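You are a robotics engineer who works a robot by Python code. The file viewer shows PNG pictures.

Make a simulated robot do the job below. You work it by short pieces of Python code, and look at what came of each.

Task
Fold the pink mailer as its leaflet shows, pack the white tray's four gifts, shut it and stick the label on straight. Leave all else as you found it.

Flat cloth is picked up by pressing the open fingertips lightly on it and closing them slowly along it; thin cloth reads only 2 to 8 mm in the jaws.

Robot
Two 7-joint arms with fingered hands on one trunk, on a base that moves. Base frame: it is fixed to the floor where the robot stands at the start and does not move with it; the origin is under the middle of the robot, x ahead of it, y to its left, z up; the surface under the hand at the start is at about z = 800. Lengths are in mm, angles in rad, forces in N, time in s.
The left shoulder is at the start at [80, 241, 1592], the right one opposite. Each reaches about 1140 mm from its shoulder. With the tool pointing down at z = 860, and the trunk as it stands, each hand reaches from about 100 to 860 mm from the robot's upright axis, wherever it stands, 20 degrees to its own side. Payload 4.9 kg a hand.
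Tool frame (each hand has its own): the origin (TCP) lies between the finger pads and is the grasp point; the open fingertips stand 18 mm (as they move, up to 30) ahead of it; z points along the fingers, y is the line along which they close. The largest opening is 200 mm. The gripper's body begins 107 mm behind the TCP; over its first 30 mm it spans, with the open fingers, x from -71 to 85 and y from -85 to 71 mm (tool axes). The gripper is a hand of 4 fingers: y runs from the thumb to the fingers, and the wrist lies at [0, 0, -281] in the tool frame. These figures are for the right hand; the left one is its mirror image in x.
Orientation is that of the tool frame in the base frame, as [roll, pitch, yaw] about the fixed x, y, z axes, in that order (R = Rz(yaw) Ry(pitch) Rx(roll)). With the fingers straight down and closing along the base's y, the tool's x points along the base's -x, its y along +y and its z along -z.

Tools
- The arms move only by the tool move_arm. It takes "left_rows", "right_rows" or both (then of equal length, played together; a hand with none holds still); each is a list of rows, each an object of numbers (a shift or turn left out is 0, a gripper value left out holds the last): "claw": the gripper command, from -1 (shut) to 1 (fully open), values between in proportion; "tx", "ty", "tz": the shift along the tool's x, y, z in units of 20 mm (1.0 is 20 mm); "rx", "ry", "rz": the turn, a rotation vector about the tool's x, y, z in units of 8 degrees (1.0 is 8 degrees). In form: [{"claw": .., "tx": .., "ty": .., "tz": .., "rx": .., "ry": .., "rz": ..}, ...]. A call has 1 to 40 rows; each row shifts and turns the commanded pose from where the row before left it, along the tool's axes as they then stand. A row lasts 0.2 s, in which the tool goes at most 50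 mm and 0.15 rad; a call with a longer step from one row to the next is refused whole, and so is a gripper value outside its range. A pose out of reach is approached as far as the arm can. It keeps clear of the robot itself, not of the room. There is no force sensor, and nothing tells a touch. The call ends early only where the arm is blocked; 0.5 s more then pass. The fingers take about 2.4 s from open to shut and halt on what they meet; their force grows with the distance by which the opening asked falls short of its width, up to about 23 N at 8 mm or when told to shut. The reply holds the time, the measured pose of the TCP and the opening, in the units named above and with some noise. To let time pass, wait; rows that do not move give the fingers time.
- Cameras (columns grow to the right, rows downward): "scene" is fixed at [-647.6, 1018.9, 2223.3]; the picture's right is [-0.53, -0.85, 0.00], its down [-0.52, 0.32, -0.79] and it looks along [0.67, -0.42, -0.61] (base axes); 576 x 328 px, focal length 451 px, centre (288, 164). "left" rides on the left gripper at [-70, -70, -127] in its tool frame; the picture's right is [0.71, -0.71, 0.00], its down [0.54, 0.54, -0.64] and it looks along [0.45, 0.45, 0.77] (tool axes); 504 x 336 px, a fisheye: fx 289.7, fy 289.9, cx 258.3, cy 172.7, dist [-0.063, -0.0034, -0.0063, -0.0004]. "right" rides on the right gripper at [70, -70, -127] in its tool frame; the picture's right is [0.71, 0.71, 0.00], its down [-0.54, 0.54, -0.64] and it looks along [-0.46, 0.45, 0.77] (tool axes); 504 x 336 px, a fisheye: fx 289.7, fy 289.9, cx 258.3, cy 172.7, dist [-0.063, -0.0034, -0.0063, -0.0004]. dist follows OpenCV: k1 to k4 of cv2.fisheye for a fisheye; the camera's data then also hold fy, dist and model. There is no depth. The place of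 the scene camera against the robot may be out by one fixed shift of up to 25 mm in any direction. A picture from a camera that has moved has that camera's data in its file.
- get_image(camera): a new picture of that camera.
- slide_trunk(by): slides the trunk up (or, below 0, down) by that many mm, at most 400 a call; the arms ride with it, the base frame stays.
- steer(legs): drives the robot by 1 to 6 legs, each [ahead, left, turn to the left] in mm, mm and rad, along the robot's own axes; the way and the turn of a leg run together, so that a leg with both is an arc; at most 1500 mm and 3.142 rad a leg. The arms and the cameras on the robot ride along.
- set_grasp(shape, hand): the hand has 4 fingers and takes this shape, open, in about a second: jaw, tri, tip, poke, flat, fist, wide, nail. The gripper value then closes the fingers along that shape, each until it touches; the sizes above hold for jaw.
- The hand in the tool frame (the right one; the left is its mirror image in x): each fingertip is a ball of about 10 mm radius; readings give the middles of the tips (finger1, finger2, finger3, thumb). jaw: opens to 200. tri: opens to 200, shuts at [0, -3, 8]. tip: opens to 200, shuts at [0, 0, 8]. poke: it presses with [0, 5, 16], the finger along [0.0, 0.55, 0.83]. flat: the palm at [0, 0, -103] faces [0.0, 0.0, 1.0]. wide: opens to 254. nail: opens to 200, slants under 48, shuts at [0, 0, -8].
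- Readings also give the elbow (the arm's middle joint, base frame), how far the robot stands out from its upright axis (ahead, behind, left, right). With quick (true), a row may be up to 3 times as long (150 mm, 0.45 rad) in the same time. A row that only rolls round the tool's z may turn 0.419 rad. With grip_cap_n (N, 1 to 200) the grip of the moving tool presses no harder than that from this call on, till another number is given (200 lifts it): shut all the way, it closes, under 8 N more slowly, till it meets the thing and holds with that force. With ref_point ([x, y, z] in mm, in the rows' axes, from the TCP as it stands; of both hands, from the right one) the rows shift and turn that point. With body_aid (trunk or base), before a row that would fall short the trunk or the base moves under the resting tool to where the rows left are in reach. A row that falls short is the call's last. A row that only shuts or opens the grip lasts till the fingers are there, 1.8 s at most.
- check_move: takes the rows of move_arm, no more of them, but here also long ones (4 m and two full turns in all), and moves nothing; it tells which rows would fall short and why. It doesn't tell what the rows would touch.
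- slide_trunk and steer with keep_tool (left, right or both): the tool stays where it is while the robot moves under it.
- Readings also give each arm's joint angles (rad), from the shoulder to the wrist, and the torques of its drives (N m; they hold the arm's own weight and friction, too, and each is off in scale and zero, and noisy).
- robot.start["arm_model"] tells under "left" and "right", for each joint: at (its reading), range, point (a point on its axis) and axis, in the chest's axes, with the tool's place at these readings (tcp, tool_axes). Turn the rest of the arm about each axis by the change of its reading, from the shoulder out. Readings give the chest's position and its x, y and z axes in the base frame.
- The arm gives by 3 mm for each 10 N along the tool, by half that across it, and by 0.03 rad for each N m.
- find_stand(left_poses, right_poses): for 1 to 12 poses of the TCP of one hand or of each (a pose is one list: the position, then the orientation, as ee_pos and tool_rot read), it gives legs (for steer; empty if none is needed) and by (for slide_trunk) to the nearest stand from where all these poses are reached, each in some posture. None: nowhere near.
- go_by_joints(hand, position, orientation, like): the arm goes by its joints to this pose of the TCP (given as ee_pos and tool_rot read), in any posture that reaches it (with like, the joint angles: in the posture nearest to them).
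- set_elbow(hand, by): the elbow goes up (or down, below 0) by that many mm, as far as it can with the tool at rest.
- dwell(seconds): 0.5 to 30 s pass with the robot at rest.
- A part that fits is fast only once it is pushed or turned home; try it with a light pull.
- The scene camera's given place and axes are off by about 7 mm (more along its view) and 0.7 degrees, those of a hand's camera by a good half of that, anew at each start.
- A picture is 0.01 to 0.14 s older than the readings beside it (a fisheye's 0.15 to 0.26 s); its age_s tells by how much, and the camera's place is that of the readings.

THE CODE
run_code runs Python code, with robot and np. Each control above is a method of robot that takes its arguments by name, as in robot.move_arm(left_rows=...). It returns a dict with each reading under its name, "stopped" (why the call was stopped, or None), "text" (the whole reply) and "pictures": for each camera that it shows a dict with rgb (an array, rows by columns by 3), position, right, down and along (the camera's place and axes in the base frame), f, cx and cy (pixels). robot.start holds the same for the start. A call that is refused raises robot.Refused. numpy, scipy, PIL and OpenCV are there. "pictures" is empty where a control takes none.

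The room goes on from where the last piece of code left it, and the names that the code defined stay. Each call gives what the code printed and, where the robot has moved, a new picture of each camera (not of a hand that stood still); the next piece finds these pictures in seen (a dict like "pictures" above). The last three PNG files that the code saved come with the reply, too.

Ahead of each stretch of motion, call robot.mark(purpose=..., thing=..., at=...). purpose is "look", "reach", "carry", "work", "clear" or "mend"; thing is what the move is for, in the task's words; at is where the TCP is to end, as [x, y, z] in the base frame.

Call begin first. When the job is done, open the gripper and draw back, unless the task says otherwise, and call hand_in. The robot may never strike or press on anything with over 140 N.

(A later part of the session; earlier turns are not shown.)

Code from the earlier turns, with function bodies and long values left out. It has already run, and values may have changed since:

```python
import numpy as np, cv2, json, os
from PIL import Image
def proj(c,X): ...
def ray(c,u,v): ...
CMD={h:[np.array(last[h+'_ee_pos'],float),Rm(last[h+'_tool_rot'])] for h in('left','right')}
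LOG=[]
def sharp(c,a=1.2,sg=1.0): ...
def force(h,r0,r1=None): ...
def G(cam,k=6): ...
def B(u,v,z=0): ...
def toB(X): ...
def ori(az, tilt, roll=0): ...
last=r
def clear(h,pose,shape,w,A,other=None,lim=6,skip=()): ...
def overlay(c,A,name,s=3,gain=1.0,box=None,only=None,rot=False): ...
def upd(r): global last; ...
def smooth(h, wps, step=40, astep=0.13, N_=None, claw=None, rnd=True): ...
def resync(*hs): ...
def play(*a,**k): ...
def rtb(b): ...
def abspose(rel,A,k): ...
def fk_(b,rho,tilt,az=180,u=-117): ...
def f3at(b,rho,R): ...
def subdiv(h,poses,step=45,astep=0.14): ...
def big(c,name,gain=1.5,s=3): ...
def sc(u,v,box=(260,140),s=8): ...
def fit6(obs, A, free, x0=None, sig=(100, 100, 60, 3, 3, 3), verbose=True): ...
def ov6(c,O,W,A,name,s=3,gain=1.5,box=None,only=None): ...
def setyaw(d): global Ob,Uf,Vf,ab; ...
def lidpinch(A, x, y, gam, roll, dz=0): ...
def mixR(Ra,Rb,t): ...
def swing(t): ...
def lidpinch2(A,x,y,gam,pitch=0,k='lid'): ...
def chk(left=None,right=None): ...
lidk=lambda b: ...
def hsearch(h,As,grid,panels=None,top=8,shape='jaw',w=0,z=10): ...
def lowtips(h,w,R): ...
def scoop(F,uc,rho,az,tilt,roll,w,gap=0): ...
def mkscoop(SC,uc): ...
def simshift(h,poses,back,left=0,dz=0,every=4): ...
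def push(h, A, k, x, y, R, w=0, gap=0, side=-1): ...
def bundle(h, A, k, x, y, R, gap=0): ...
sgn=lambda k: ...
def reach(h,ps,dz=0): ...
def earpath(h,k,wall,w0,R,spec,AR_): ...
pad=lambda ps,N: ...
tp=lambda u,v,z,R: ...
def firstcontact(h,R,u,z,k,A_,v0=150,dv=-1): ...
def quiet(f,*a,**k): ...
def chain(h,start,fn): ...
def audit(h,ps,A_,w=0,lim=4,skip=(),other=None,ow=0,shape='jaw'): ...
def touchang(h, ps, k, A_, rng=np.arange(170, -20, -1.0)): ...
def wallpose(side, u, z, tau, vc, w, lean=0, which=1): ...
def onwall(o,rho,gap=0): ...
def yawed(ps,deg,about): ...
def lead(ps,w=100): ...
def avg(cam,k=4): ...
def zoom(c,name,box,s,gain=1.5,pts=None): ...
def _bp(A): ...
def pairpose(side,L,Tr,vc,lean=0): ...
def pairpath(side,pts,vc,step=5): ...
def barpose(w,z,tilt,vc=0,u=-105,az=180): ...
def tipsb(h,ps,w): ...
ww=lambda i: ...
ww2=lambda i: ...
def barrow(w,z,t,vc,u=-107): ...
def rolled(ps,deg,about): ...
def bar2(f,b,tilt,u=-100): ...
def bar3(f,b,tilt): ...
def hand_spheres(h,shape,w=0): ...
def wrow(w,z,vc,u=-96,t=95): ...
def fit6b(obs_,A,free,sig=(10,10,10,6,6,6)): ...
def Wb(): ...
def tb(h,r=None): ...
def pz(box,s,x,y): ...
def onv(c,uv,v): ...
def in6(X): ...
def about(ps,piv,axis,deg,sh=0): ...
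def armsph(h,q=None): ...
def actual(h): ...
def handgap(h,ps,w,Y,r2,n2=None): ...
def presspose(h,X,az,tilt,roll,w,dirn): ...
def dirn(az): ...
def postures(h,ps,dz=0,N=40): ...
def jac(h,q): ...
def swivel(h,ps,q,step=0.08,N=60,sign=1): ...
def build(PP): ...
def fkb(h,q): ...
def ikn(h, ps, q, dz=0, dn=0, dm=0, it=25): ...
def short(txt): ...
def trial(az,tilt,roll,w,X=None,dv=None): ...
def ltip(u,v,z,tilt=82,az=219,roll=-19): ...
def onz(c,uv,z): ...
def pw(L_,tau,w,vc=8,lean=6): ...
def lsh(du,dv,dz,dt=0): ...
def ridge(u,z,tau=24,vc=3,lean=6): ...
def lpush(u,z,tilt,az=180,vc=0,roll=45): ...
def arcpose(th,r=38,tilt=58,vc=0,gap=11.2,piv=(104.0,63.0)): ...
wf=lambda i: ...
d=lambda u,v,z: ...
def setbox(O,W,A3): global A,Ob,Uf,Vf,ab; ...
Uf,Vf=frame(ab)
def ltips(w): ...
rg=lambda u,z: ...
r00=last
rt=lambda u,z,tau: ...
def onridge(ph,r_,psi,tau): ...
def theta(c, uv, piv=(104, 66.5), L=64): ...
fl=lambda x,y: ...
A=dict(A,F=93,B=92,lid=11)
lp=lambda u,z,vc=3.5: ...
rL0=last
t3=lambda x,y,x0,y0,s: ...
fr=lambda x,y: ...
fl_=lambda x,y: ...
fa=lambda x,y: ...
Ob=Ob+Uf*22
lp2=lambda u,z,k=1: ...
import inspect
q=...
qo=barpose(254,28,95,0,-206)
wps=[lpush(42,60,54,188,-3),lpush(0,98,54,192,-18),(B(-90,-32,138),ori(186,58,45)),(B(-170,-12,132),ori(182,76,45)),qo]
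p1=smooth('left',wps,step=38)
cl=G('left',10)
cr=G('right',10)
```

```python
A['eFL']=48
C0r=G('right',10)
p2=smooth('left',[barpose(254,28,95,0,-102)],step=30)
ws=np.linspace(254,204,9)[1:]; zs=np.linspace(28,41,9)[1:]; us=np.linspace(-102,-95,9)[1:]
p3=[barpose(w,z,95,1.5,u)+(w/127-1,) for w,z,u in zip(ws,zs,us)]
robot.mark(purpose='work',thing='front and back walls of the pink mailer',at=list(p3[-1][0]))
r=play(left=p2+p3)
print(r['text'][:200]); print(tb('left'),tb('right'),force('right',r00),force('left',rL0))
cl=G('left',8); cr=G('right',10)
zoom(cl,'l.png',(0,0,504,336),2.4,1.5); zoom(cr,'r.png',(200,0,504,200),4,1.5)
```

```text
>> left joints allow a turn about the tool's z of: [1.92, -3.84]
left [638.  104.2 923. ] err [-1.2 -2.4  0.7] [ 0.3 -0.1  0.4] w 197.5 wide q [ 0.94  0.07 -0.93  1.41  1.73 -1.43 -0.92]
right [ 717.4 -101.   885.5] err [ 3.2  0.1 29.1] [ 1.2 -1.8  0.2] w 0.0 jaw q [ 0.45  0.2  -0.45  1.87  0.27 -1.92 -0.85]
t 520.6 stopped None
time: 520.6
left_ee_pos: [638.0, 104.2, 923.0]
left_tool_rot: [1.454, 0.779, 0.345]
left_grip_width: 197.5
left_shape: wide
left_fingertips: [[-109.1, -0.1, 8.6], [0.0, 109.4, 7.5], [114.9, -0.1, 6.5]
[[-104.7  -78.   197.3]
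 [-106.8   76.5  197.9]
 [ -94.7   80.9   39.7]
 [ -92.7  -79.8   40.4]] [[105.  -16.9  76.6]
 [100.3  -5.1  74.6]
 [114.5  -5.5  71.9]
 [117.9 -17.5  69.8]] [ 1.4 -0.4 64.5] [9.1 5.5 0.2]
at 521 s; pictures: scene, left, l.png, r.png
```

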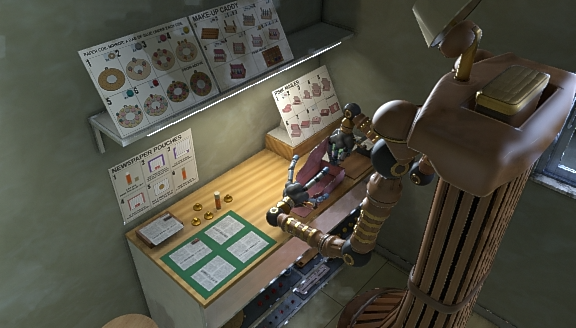

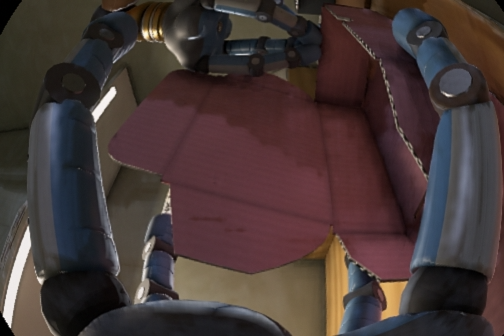

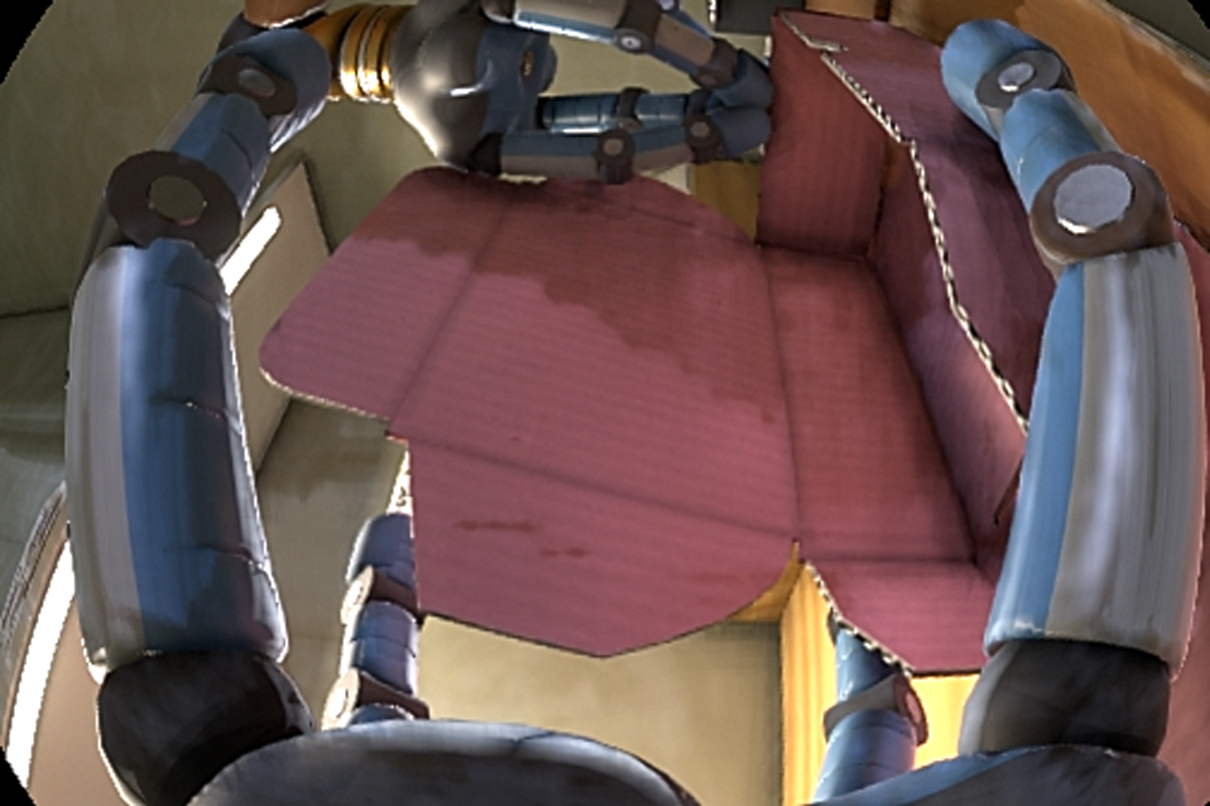

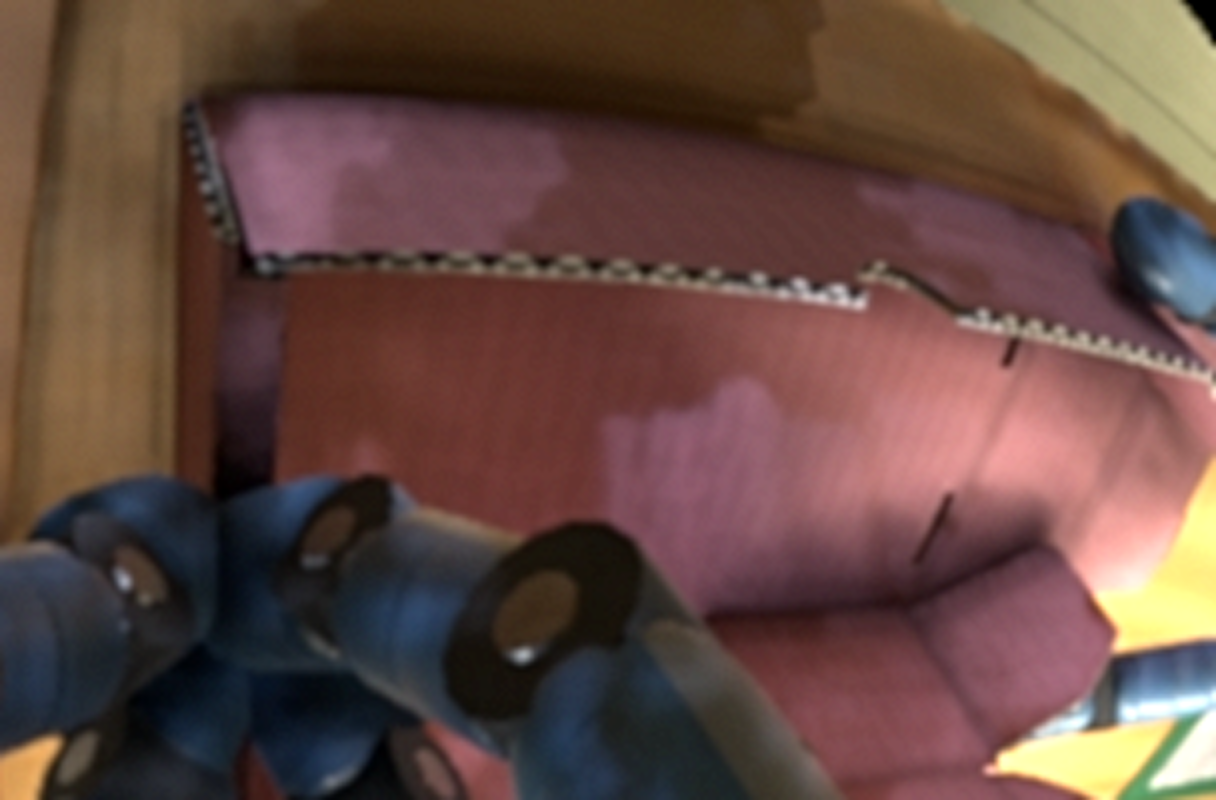

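```python
print(r['text'])
cr=G('right',14); cl=G('left',14)
def crop(c,box,s,gain): 
    im=np.clip(sharp(c,.7)['rgb']*float(gain),0,255).astype(np.uint8)[box[1]:box[3],box[0]:box[2]]
    return cv2.resize(im,None,fx=s,fy=s,interpolation=cv2.INTER_CUBIC)
Image.fromarray(np.hstack([crop(C0r,(235,15,290,125),10,2.2),crop(cr,(235,15,290,125),10,2.2)])).save('r.png')
zoom(cl,'l.png',(305,0,390,120),9,2.6)
```

```text
time: 520.6
left_ee_pos: [638.0, 104.2, 923.0]
left_tool_rot: [1.454, 0.779, 0.345]
left_grip_width: 197.5
left_shape: wide
left_fingertips: [[-109.1, -0.1, 8.6], [0.0, 109.4, 7.5], [114.9, -0.1, 6.5], [0.5, -113.0, 7.5]]
left_joint angles: [0.944, 0.066, -0.934, 1.407, 1.726, -1.426, -0.925]
left_joint torques: [-0.88, 7.26, -0.43, 13.37, 2.47, -0.86, 0.23]
left_elbow: [134.4, 245.8, 992.4]
right_ee_pos: [717.4, -101.0, 885.5]
right_tool_rot: [2.939, -0.001, 2.79]
right_grip_width: 0.0
right_shape: jaw
right_fingertips: [[8.7, 0.6, 6.2], [3.5, 11.5, 10.4], [-6.1, 0.8, 11.0], [0.1, -10.3, 10.9]]
right_joint angles: [0.447, 0.197, -0.452, 1.873, 0.271, -1.923, -0.852]
right_joint torques: [-0.64, -13.48, 1.68, -12.18, -2.61, -2.48, -0.43]
right_elbow: [331.3, -261.8, 1004.4]
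left joints allow a turn about the tool's z of: [1.92, -3.84]
trunk travel left (down, up): [-454.0, 386.0]
robot x, y, heading: [66.0, -44.8, 0.253]
stands out: [690.0, 300.0, 353.0, 343.0]
chest position: [64.2, -42.3, 1436.7]
chest axes: [[0.9681, 0.2504, 0.0014], [-0.2504, 0.9681, -0.0016], [-0.0017, 0.0012, 1.0]]
at 521 s; pictures: r.png, l.png
```

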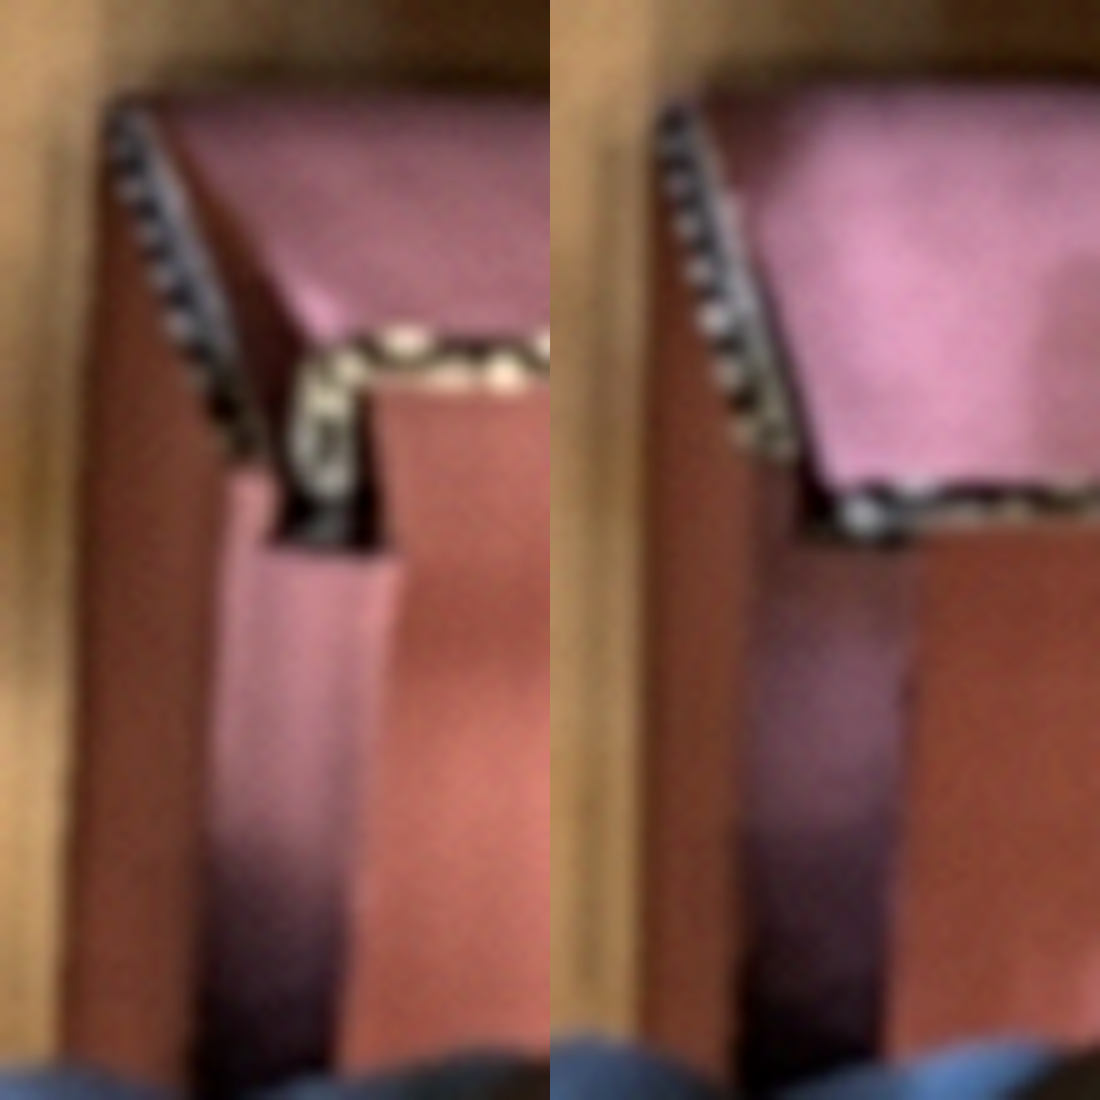

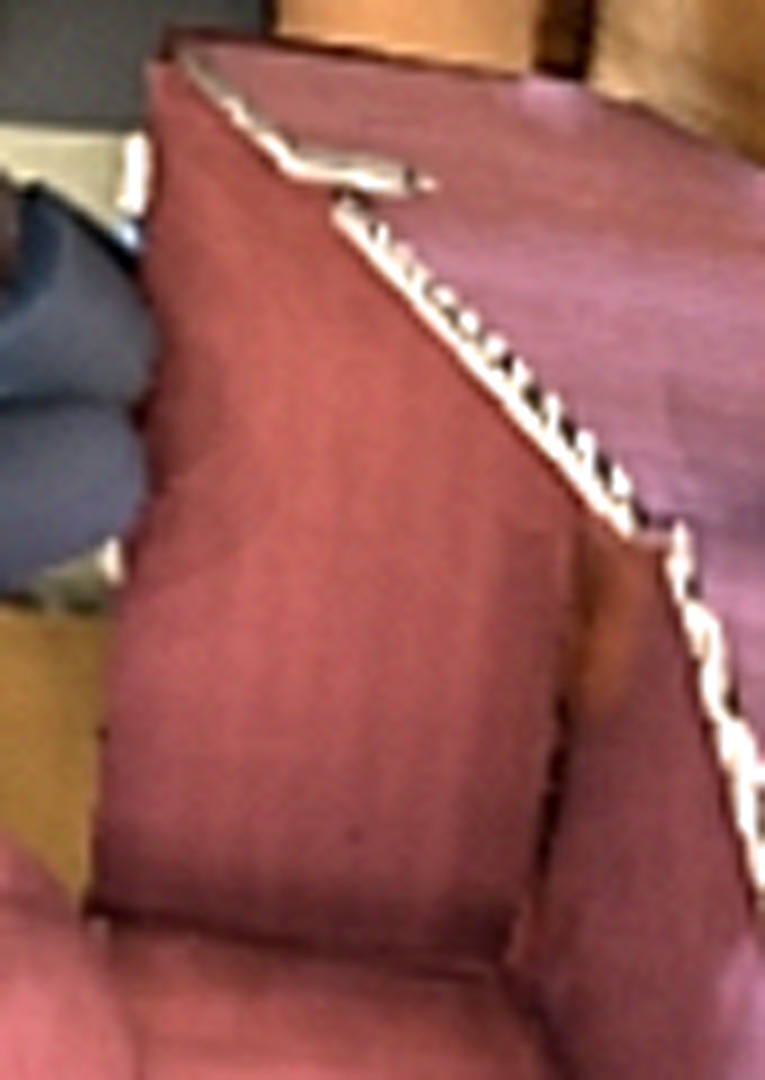

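```python
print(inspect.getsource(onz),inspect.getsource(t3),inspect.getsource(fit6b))
for x,y in[(565,680),(540,880),(520,960),(572,540)]:
    uv=t3(x,y,305,0,9); print(uv,onz(cl,uv,0))
def onu(c,uv,u):
    o=toB(c['position']); r_=toB(c['position']+ray(c,*uv))-o; return (o+r_*(u-o[0])/r_[0]).round(1)
for x,y in[(150,70),(135,400),(105,700),(88,905),(165,38)]:
    uv=t3(x,y,305,0,9); print(uv,onu(cl,uv,103))
for x,y in[(565,680),(540,880),(520,960),(572,540)]:
    uv=t3(x,y,305,0,9); print(uv,onu(cl,uv,103))
print(toB(cl['position']),toB(cr['position']))
```

```text
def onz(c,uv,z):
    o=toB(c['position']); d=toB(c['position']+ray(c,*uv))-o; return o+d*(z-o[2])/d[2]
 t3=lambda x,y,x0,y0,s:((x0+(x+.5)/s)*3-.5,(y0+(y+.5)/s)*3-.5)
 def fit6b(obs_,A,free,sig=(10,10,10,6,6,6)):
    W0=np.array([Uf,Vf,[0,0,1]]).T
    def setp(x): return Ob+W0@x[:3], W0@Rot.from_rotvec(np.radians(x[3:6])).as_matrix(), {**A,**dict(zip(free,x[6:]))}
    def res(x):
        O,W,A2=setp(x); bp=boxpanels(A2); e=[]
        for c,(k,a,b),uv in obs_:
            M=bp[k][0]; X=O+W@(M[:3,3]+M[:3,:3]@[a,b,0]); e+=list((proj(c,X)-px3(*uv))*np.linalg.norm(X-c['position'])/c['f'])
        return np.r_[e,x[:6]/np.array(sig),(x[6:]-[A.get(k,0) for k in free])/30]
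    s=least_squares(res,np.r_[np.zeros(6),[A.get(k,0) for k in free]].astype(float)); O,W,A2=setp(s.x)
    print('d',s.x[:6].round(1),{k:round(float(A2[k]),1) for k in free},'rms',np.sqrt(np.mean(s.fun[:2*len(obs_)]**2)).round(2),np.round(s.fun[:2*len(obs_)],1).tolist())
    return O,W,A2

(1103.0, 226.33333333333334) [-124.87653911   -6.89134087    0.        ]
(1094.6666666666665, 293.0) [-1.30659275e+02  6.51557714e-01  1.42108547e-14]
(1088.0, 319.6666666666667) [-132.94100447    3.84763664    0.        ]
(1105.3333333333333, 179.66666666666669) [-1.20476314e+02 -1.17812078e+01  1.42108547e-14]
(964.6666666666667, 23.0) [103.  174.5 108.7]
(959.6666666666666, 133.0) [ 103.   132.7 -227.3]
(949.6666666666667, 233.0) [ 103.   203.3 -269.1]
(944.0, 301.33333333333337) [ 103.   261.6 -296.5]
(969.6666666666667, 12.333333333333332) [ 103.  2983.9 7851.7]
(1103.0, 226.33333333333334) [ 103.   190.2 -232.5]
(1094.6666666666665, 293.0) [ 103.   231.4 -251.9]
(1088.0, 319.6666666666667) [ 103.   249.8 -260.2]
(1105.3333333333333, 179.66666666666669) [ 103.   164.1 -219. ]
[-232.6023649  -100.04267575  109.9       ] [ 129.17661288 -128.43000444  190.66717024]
at 521 s; pictures: none, as the robot has not moved
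```

```python
zp=lambda x,y,x0,y0,s:np.array([x0+(x+.5)/s-.5,y0+(y+.5)/s-.5])
for x,y in[(565,680),(540,880),(520,960),(572,540)]:
    uv=zp(x,y,305,0,9); print(onz(cl,uv,0).round(1),onu(cl,uv,103))
for x,y in[(150,70),(135,400),(105,700),(88,905),(165,38)]:
    uv=zp(x,y,305,0,9); print(onu(cl,uv,103))
# profile across the foot along the wall
def wallview(c,u,v0,v1,z0,z1,s=8,gain=2.2):
    vs=np.arange(v1,v0,-1/s); zs=np.arange(z1,z0,-1/s); V,Z=np.meshgrid(vs,zs)
    X=Ob+u*Uf+V[...,None]*Vf+Z[...,None]*np.array([0,0,1.]); uv=proj(c,X.reshape(-1,3)).reshape(V.shape+(2,)).astype(np.float32)
    return np.clip(cv2.remap(sharp(c,.7)['rgb'].astype(np.float32),uv[...,0],uv[...,1],cv2.INTER_CUBIC)*gain,0,255).astype(np.uint8)
im=wallview(cl,103,-75,75,-12,80)
for z in(0,62.5,65): im[int((80-z)*8),::12]=(0,255,0)
for v in(-49,-21.5,21.5,49): im[-150::6,int((75-v)*8)]=(0,255,255)
Image.fromarray(im).save('w.png')
```

```text
[110.7  19.    0. ] [103.   16.3   2.5]
[106.5  49.5   0. ] [103.   48.    1.1]
[109.   64.2   0. ] [103.   61.3   1.9]
[117.4  -0.7   0. ] [103.   -4.8   4.5]
[103.  -64.1  67.4]
[103.  -17.4  66.8]
[103.   26.8  67.5]
[103.   58.8  67.2]
[103.  -68.8  65.7]
at 521 s; pictures: w.png
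```

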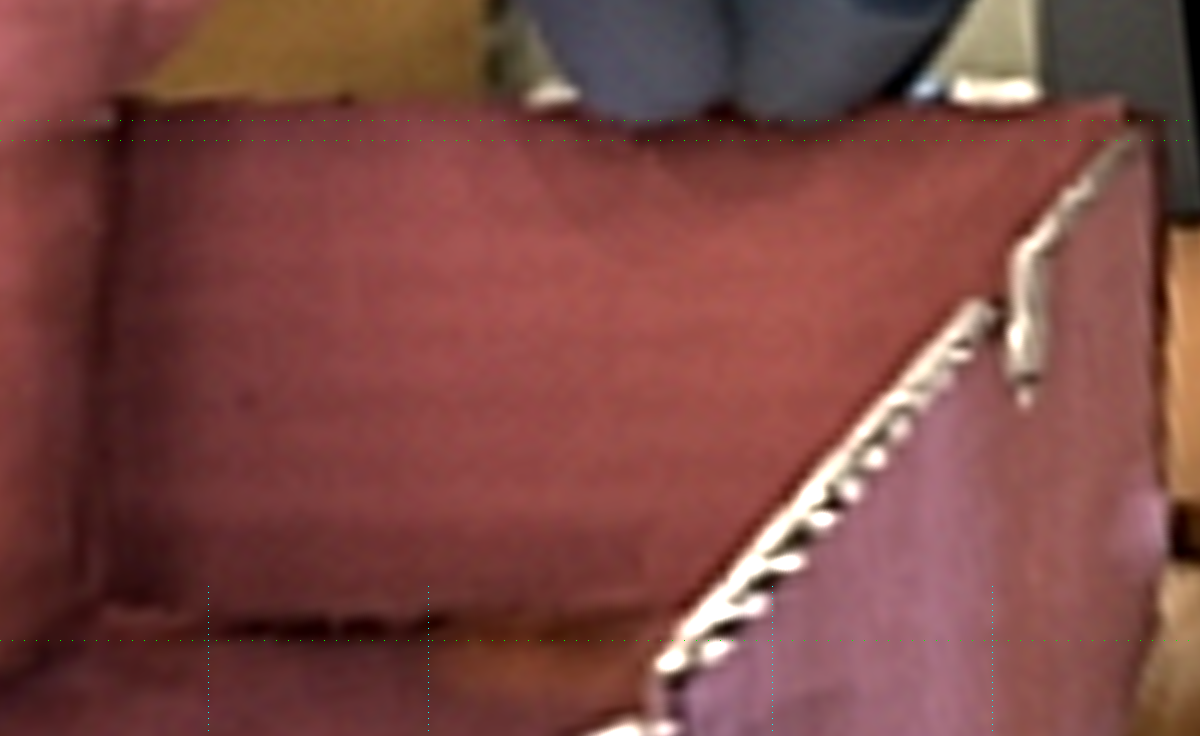

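```python
q=CMD['left']
p1=[(q[0],q[1],232/127-1)]+smooth('left',[barpose(228,34,95,1.5,-206)],step=30)
p1=[p1[0]]+[p1[0][:2]]+p1[1:]
robot.mark(purpose='clear',thing='front and back walls of the pink mailer',at=list(p1[-1][0]))
play(left=p1,quiet=True)
print(tb('left'))
upd(robot.set_grasp(shape='jaw',hand='left'))
print(last['left_grip_width'],last['left_shape'],tb('left'),tb('right'),force('right',r00))
resync('left')
cr=G('right',10); cl=G('left',6); zoom(cr,'r.png',(200,0,504,200),4,1.5); overlay(cl,A,'o.png',2.5,1.4)
```

```text
>> left joints allow a turn about the tool's z of: [2.094, -3.84]
[[-222.8  -89.3  208.9]
 [-223.4   87.8  208.5]
 [-207.8   88.8   32.2]
 [-207.1  -90.1   32.8]]
199.4 jaw [[-211.   -77.6  199. ]
 [-212.1   78.   198.7]
 [-198.5   76.4   44.3]
 [-197.9  -78.6   43.9]] [[105.8 -17.1  75.1]
 [100.1  -4.8  74.6]
 [113.1  -4.9  72. ]
 [117.7 -17.2  69.6]] [ 1.6  0.4 65.1]
at 524 s; pictures: scene, left, r.png, o.png
```

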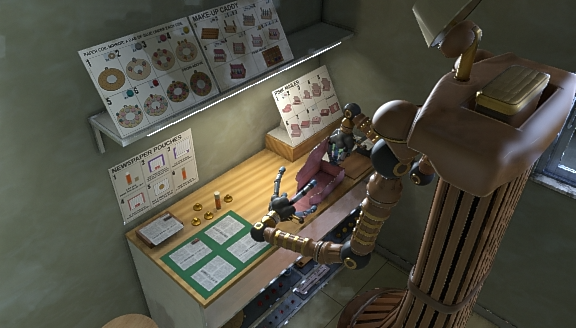

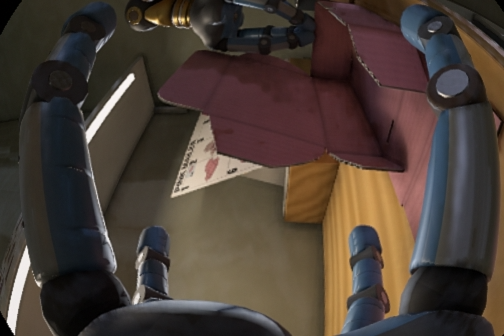

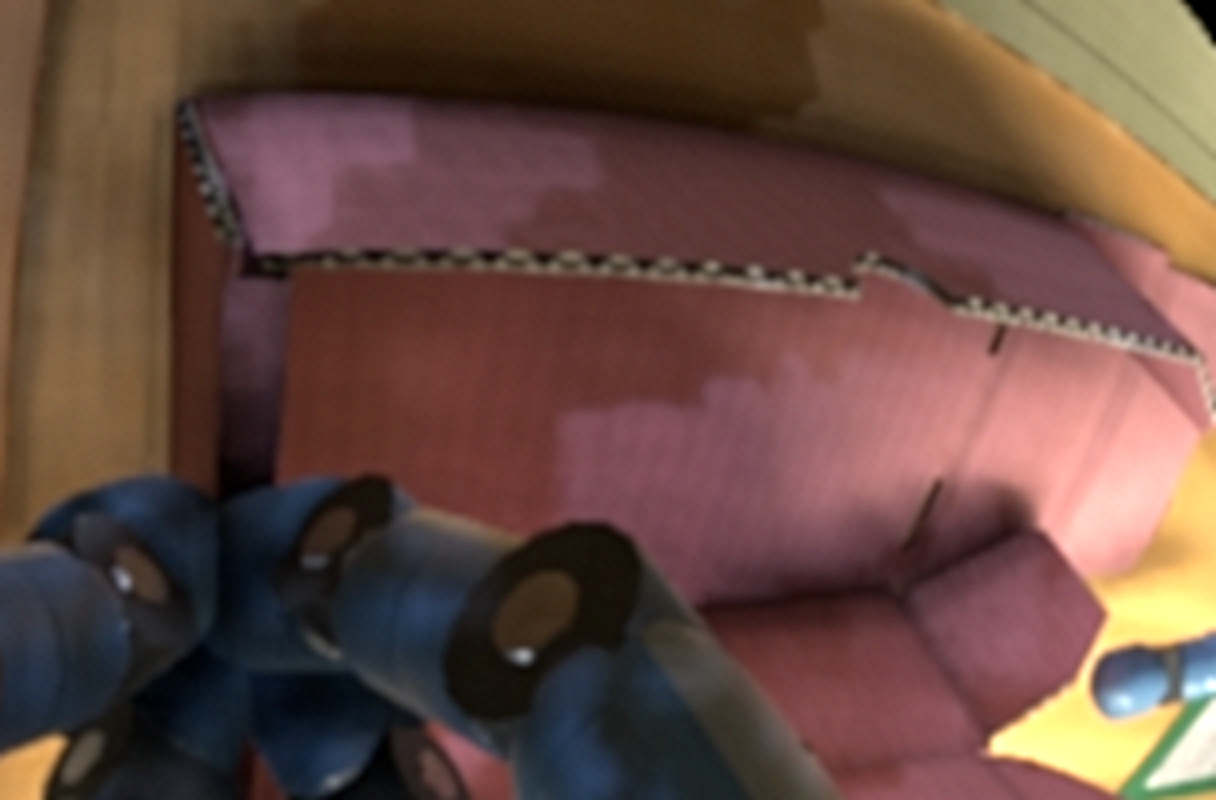

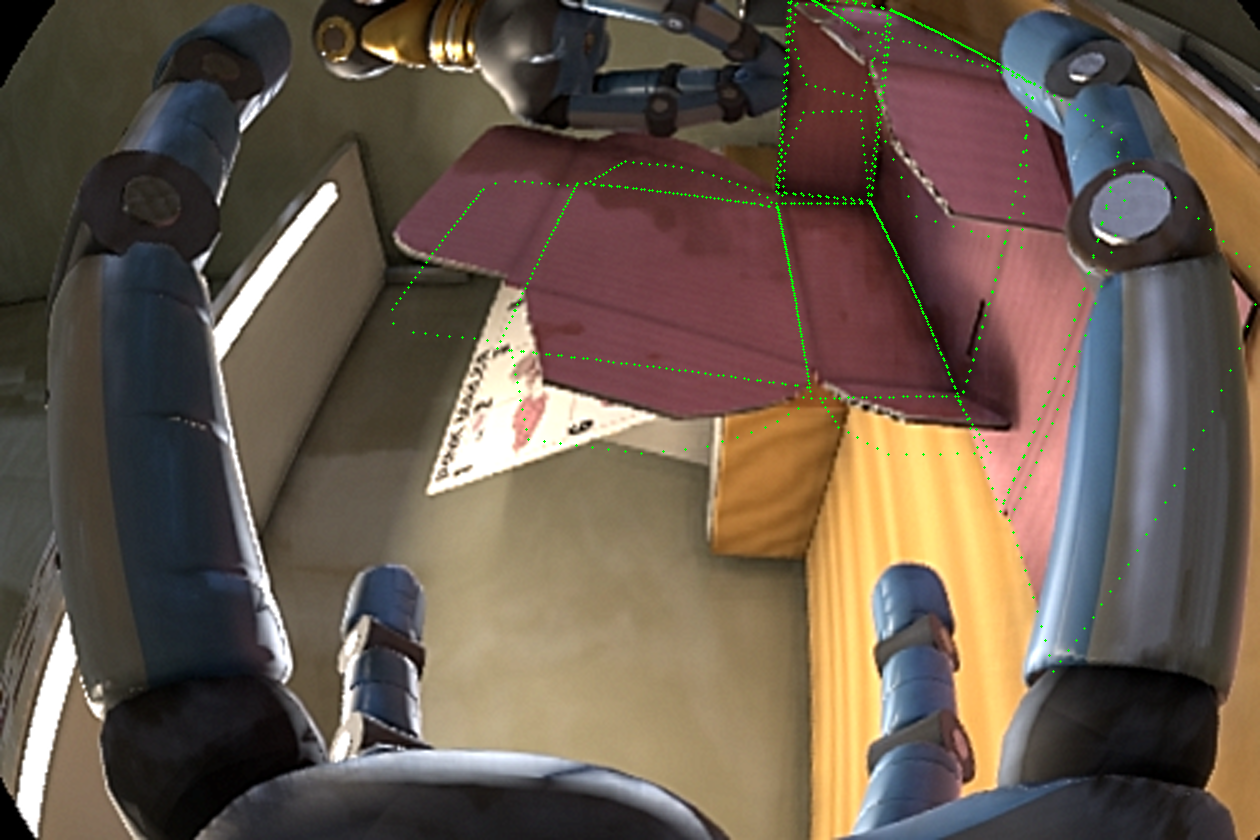

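```python
s3=lambda x,y:t3(x,y,0,0,2.5)
obs=[(cl,('lid',-98.5,0),s3(816,373)),(cl,('lid',-98.5,130),s3(508,277)),(cl,('lid',98.5,0),s3(777,197)),(cl,('lid',98.5,130),s3(580,135)),(cl,('base',-109.5,67.5),s3(965,396)),(cl,('base',100,67.5),s3(872,203)),
 (cl,('eBL',-1.5*0+0,0),s3(965,396))]
O,W,A3=fit6b(obs[:6],A,['B','lid'],sig=(2,2,1,1,1,1))
A.update(B=A3['B'],lid=A3['lid'],F=90,eBL=38,eFL=42)
overlay(cl,A,'o.png',2.5,1.4)
wps=[(B(-170,-14,132),ori(182,76,45)),(B(-90,-36,138),ori(190,58,45)),lpush(0,98,54,197,-22),lpush(42,60,54,190,-6),lp2(78,31)]
p1=smooth('left',wps,step=38)
audit('left',p1,A,0,lim=10,other=[CMD['right']]); print(short(chk(left=p1)))
```

```text
d [ 1.5 -1.4 -0.4 -0.4 -0.9 -0. ] {'B': 89.4, 'lid': 18.2} rms 0.53 [0.3, 0.0, -1.2, 0.4, -0.3, 0.0, 1.1, -0.3, 0.3, 0.1, -0.5, 0.3]
   left 8 [ 12. -13.  77.] [('lid', 'palm', 1), ('dL', 'palm', 2), ('tuck', 'palm', 5)]
   left 9 [38. -6. 53.] [('lid', 'palm', -8), ('dL', 'palm', -2), ('tuck', 'palm', 1)]
   left 10 [65.  0. 31.] [('lid', 'palm', -19), ('lid', 'f2p', -5), ('dL', 'wrist', -5)]
every row is in reach
at 524 s; pictures: scene, o.png
```

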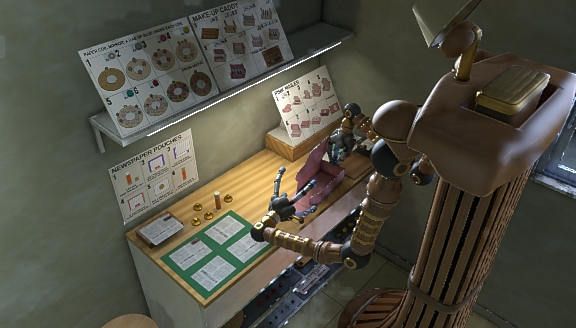

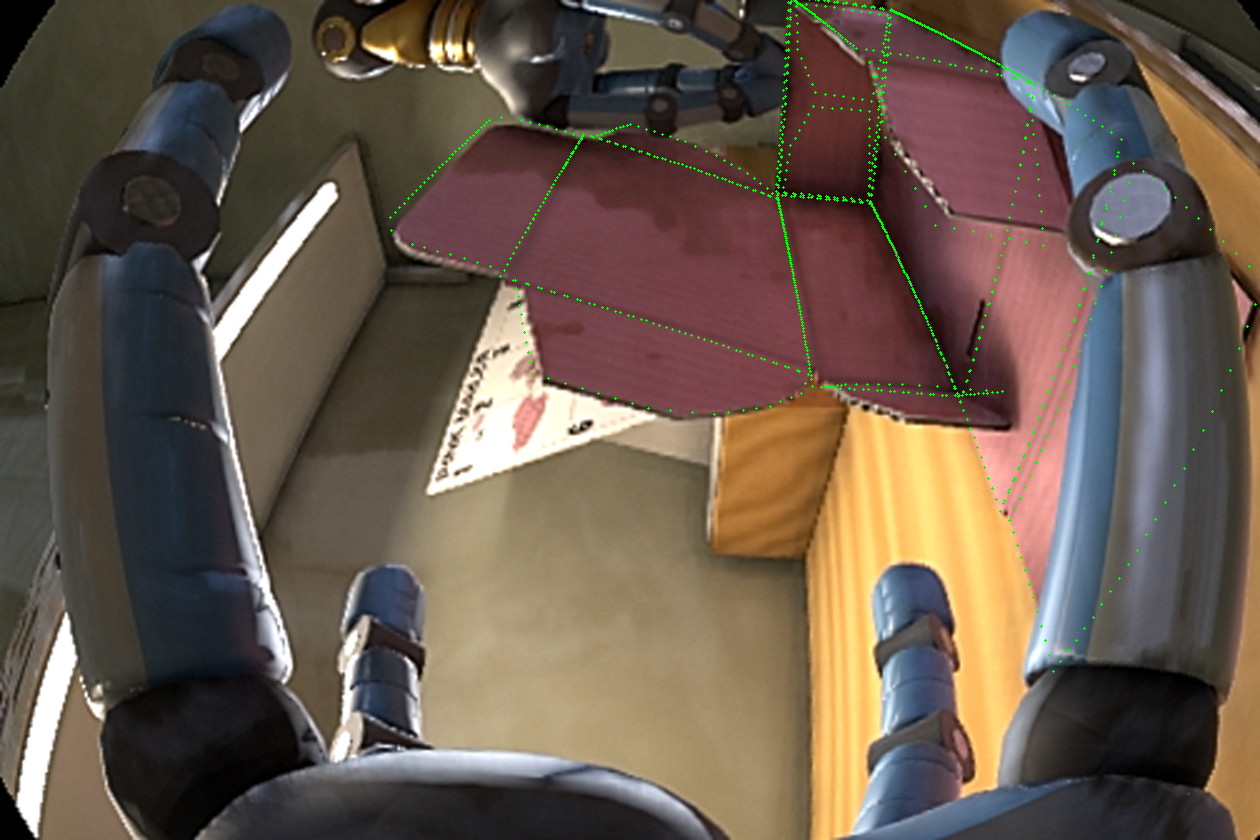

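```python
print([i for i,r_ in enumerate(LOG) if 'click' in r_['text'].lower()], list(last.keys()))
A['eBL']=22
Y,r2,n2=actual('right')
def score(ps):
    c=clear('left',ps,'jaw',0,A,lim=30,skip=('iR','sR','oR','eFR','eBR','base'))
    g=handgap('left',ps,0,Y,r2,n2)
    return min([x[2] for x in c]+[g[0]]),c[:3],g
res=[]
for tilt in(35,42,49,56):
  for az in(185,195,205,215):
    for vc in(-5,5,15,25):
      for roll in(20,45,70):
        ps=lpush(90,34,tilt,az,vc,roll); s=score(ps); res.append((s[0],tilt,az,vc,roll,s[1],s[2]))
res.sort(key=lambda x:-x[0])
for x in res[:12]: print(x)
```

```text
[] ['stopped', 'text', 'time', 'left_ee_pos', 'left_tool_rot', 'left_grip_width', 'left_shape', 'left_fingertips', 'left_joint angles', 'left_joint torques', 'left_elbow', 'right_ee_pos', 'right_tool_rot', 'right_grip_width', 'right_shape', 'right_fingertips', 'right_joint angles', 'right_joint torques', 'right_elbow', 'trunk travel left (down, up)', 'robot x, y, heading', 'stands out', 'chest position', 'chest axes', 'pictures']
(3, 42, 205, 5, 20, [('F', 'thp', 5), ('lid', 'palm', 6), ('tuck', 'palm', 8)], (3, 'f2m', 'f2m'))
(3, 49, 195, -5, 20, [('F', 'palm', 3), ('F', 'thp', 4), ('lid', 'palm', 7)], (3, 'f2m', 'f2tip'))
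(2, 49, 205, 15, 20, [('F', 'palm', 2), ('F', 'thp', 3), ('lid', 'palm', 5)], (6, 'f1m', 'f2tip'))
(-1, 42, 195, -5, 20, [('lid', 'palm', -1), ('tuck', 'palm', 2), ('F', 'thp', 11)], (-1, 'f2m', 'f2m'))
(-1, 49, 205, 15, 45, [('F', 'thp', 1), ('lid', 'palm', 2), ('F', 'palm', 5)], (-1, 'f1m', 'f2tip'))
(-1, 49, 205, 15, 70, [('F', 'thp', 1), ('F', 'palm', 2), ('lid', 'palm', 6)], (-1, 'f1m', 'f2d'))
(-1, 49, 215, 25, 20, [('F', 'palm', 2), ('F', 'thp', 3), ('lid', 'palm', 5)], (-1, 'f1m', 'f2tip'))
(-3, 35, 205, 5, 20, [('lid', 'palm', -3), ('tuck', 'palm', -3), ('F', 'thp', 13)], (-3, 'f1p', 'f1m'))
(-3, 42, 195, -5, 70, [('F', 'thp', -1), ('lid', 'palm', -1), ('tuck', 'palm', 5)], (-3, 'f1m', 'f2tip'))
(-3, 42, 205, -5, 20, [('F', 'thp', -3), ('F', 'f1m', 12), ('F', 'f1p', 12)], (0, 'f2m', 'f2d'))
(-3, 42, 215, 5, 20, [('F', 'thp', 0), ('lid', 'palm', 13), ('tuck', 'palm', 16)], (-3, 'f1p', 'f1m'))
(-3, 49, 195, -5, 45, [('F', 'thp', -3), ('lid', 'palm', 2), ('F', 'palm', 6)], (6, 'f1m', 'f2tip'))
at 524 s; pictures: none, as the robot has not moved
```

```python
def score2(ps):
    c=clear('left',ps,'jaw',0,A,lim=30,skip=('iR','sR','oR','eFR','eBR'))
    g=handgap('left',ps,0,Y,r2,n2)
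    return min([x[2]+(12 if x[0] in('lid','tuck','dL') else 0) for x in c]+[g[0]]),c[:3],g
res=[]
for tilt in(46,50,54):
  for az in(188,193,198,203):
    for vc in(-6,0,6,12):
      for roll in(5,20,35):
        ps=lpush(90,31,tilt,az,vc,roll); s=score2(ps); res.append((s[0],tilt,az,vc,roll,s[1],s[2]))
res.sort(key=lambda x:-x[0])
for x in res[:10]: print(x)
```

```text
(7, 46, 198, 6, 20, [('lid', 'palm', 0), ('tuck', 'palm', 8), ('F', 'palm', 9)], (7, 'f2m', 'f2m'))
(7, 46, 203, 12, 20, [('lid', 'palm', 2), ('F', 'palm', 7), ('F', 'thp', 7)], (8, 'f1m', 'f2tip'))
(6, 46, 198, 12, 20, [('lid', 'palm', -6), ('tuck', 'palm', 5), ('base', 'thtip', 10)], (10, 'f1m', 'f2tip'))
(6, 50, 193, 6, 20, [('lid', 'palm', -6), ('F', 'palm', 6), ('base', 'thd', 9)], (10, 'f2m', 'f2d'))
(5, 46, 188, -6, 35, [('lid', 'palm', -7), ('tuck', 'wrist', 4), ('tuck', 'palm', 5)], (8, 'f2m', 'f2tip'))
(5, 46, 193, 0, 20, [('lid', 'palm', -5), ('tuck', 'palm', 6), ('base', 'thtip', 10)], (5, 'f2m', 'f2d'))
(5, 46, 193, 0, 35, [('lid', 'palm', -4), ('F', 'thp', 5), ('tuck', 'palm', 7)], (9, 'f1m', 'f1m'))
(5, 46, 198, 0, 20, [('F', 'thp', 5), ('F', 'palm', 6), ('lid', 'palm', 6)], (5, 'f2m', 'f2d'))
(5, 50, 198, 12, 20, [('lid', 'palm', -2), ('F', 'palm', 5), ('base', 'thd', 9)], (12, 'f1m', 'f2tip'))
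(4, 46, 198, 12, 35, [('lid', 'palm', -6), ('tuck', 'palm', 5), ('lid', 'f2p', 6)], (4, 'f1m', 'f2tip'))
at 524 s; pictures: none, as the robot has not moved
```

```python
lq=lambda u,z=31: lpush(u,z,46,198,6-(90-u)*0.25,20)
wps=[(B(-170,-20,134),ori(186,74,40)),(B(-90,-44,140),ori(196,54,28)),lpush(5,100,46,202,-26,20),lpush(48,60,46,200,-9,20),lq(80)]
p1=smooth('left',wps,step=38)
bad=audit('left',p1,A,0,lim=5,other=[CMD['right']]); txt=short(chk(left=p1)); print(txt)
if 'every' in txt:
    robot.mark(purpose='reach',thing='right inner wall of the pink mailer',at=list(p1[-1][0]))
    play(left=[(CMD['left'][0],CMD['left'][1],-1.0)]+p1[:4],quiet=True); print(last['left_grip_width'])
    if last['left_grip_width']<6:
        play(left=p1[4:])
    print(tb('left'),tb('right'),force('right',r00),force('left',rL0))
    cl=G('left',14); cr=G('right',8); zoom(cl,'l.png',(0,0,504,336),2.4,1.5); zoom(cr,'r.png',(200,0,504,200),4,1.5)
```

```text
left 11 [67.  3. 34.] [('lid', 'palm', 2), ('HAND f2m', 'f2m', 5)]
every row is in reach
  >> left joints allow a turn about the tool's z of: [2.269, -4.014]
14.3
[[-138.6  -38.7  144.2]
 [-140.4  -16.   145.8]
 [-148.8  -13.1  124.4]
 [-147.8  -38.3  120.4]] [[105.8 -17.3  75. ]
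 [100.   -5.   74.5]
 [113.   -5.1  71.9]
 [117.6 -17.4  69.5]] [ 1.8  1.5 64.7] [-0.2 10.9  0.1]
at 531 s; pictures: scene, left, l.png, r.png
```

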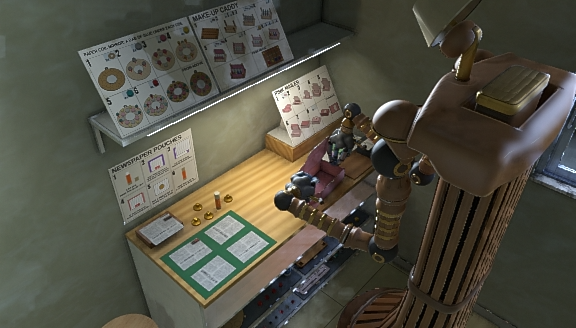

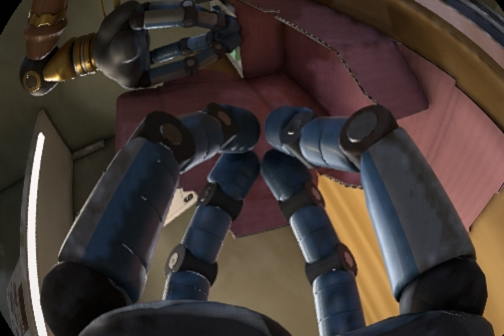

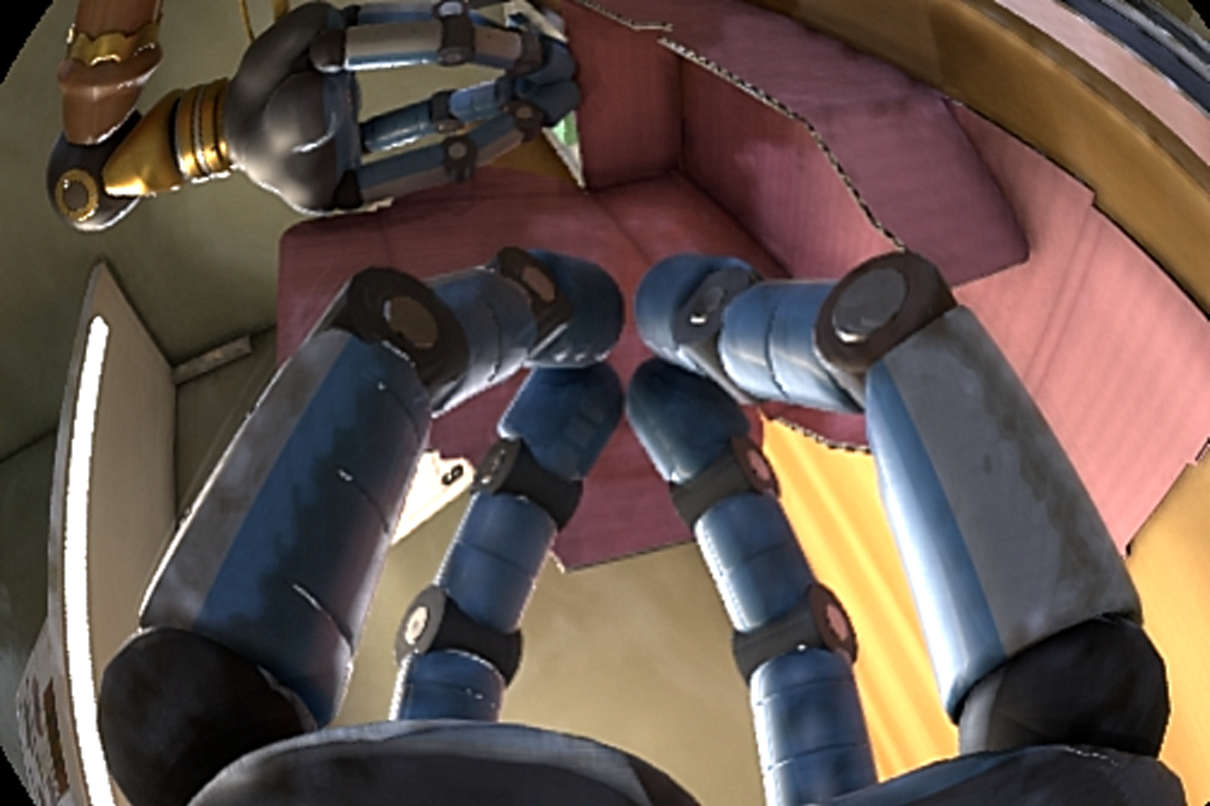

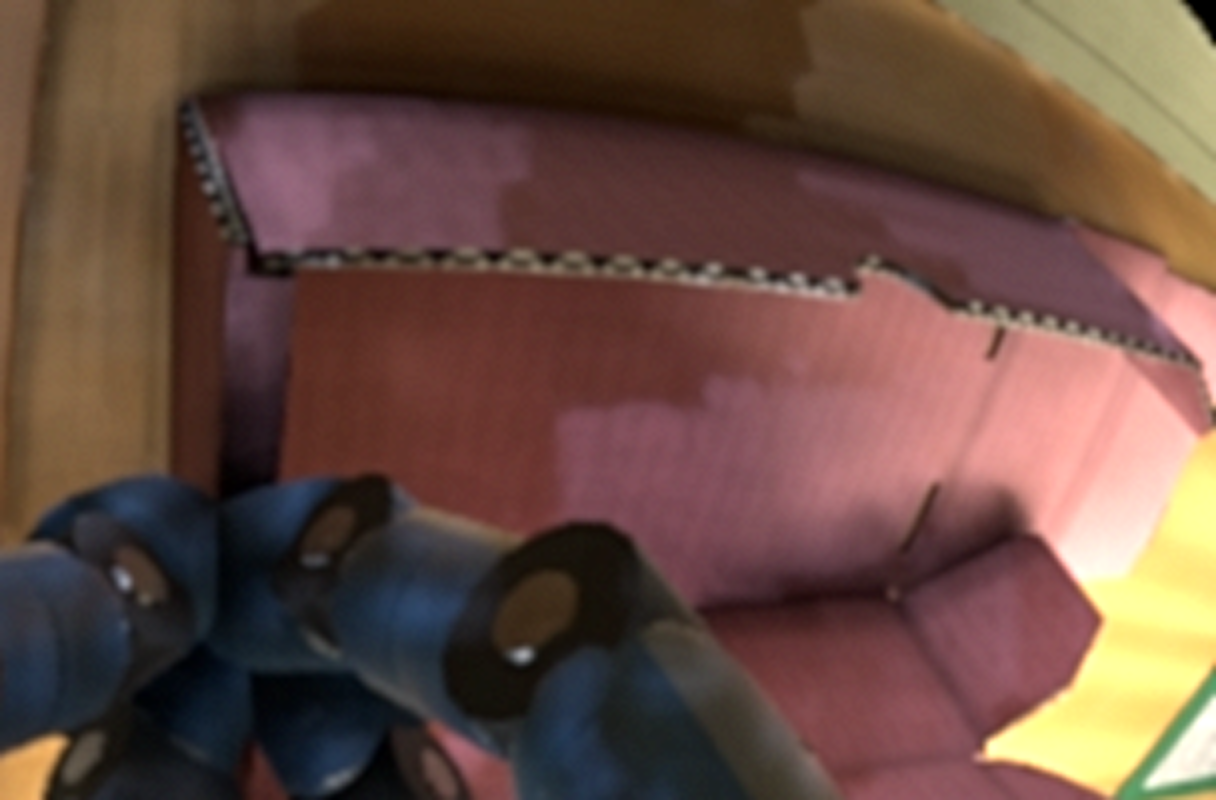

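```python
play(left=[p1[4][:2]+(-1.0,)]+p1[5:-1]+[lq(72,35)])
print(tb('left'),tb('right'),force('right',r00),force('left',rL0))
cl=G('left',14); cr=G('right',8); zoom(cl,'l.png',(0,0,504,336),2.4,1.5); zoom(cr,'r.png',(200,0,504,200),4,1.5)
```

```text
>> left joints allow a turn about the tool's z of: [5.585, -3.142]
left [704.9 -49.4 842.1] err [-2.2 -1.9  1.1] [-0.1 -0.1  0. ] w 0.0 jaw q [ 0.58  0.24 -1.24  1.67  0.56 -1.   -0.11]
right [ 717.7 -101.   885.3] err [ 3.5  0.1 28.9] [ 1.4 -1.7  0.2] w 0.0 jaw q [ 0.45  0.2  -0.45  1.87  0.28 -1.92 -0.85]
t 533.4 stopped None
[[70.8 -7.3 34.6]
 [71.5  4.6 38.6]
 [62.1  8.  29.6]
 [60.6 -5.5 26.1]] [[106.2 -17.1  75. ]
 [100.4  -4.9  74.5]
 [113.4  -4.9  71.9]
 [118.  -17.2  69.5]] [ 1.2  1.1 65.3] [-1.7  1.8 -0.2]
at 533 s; pictures: scene, left, l.png, r.png
```

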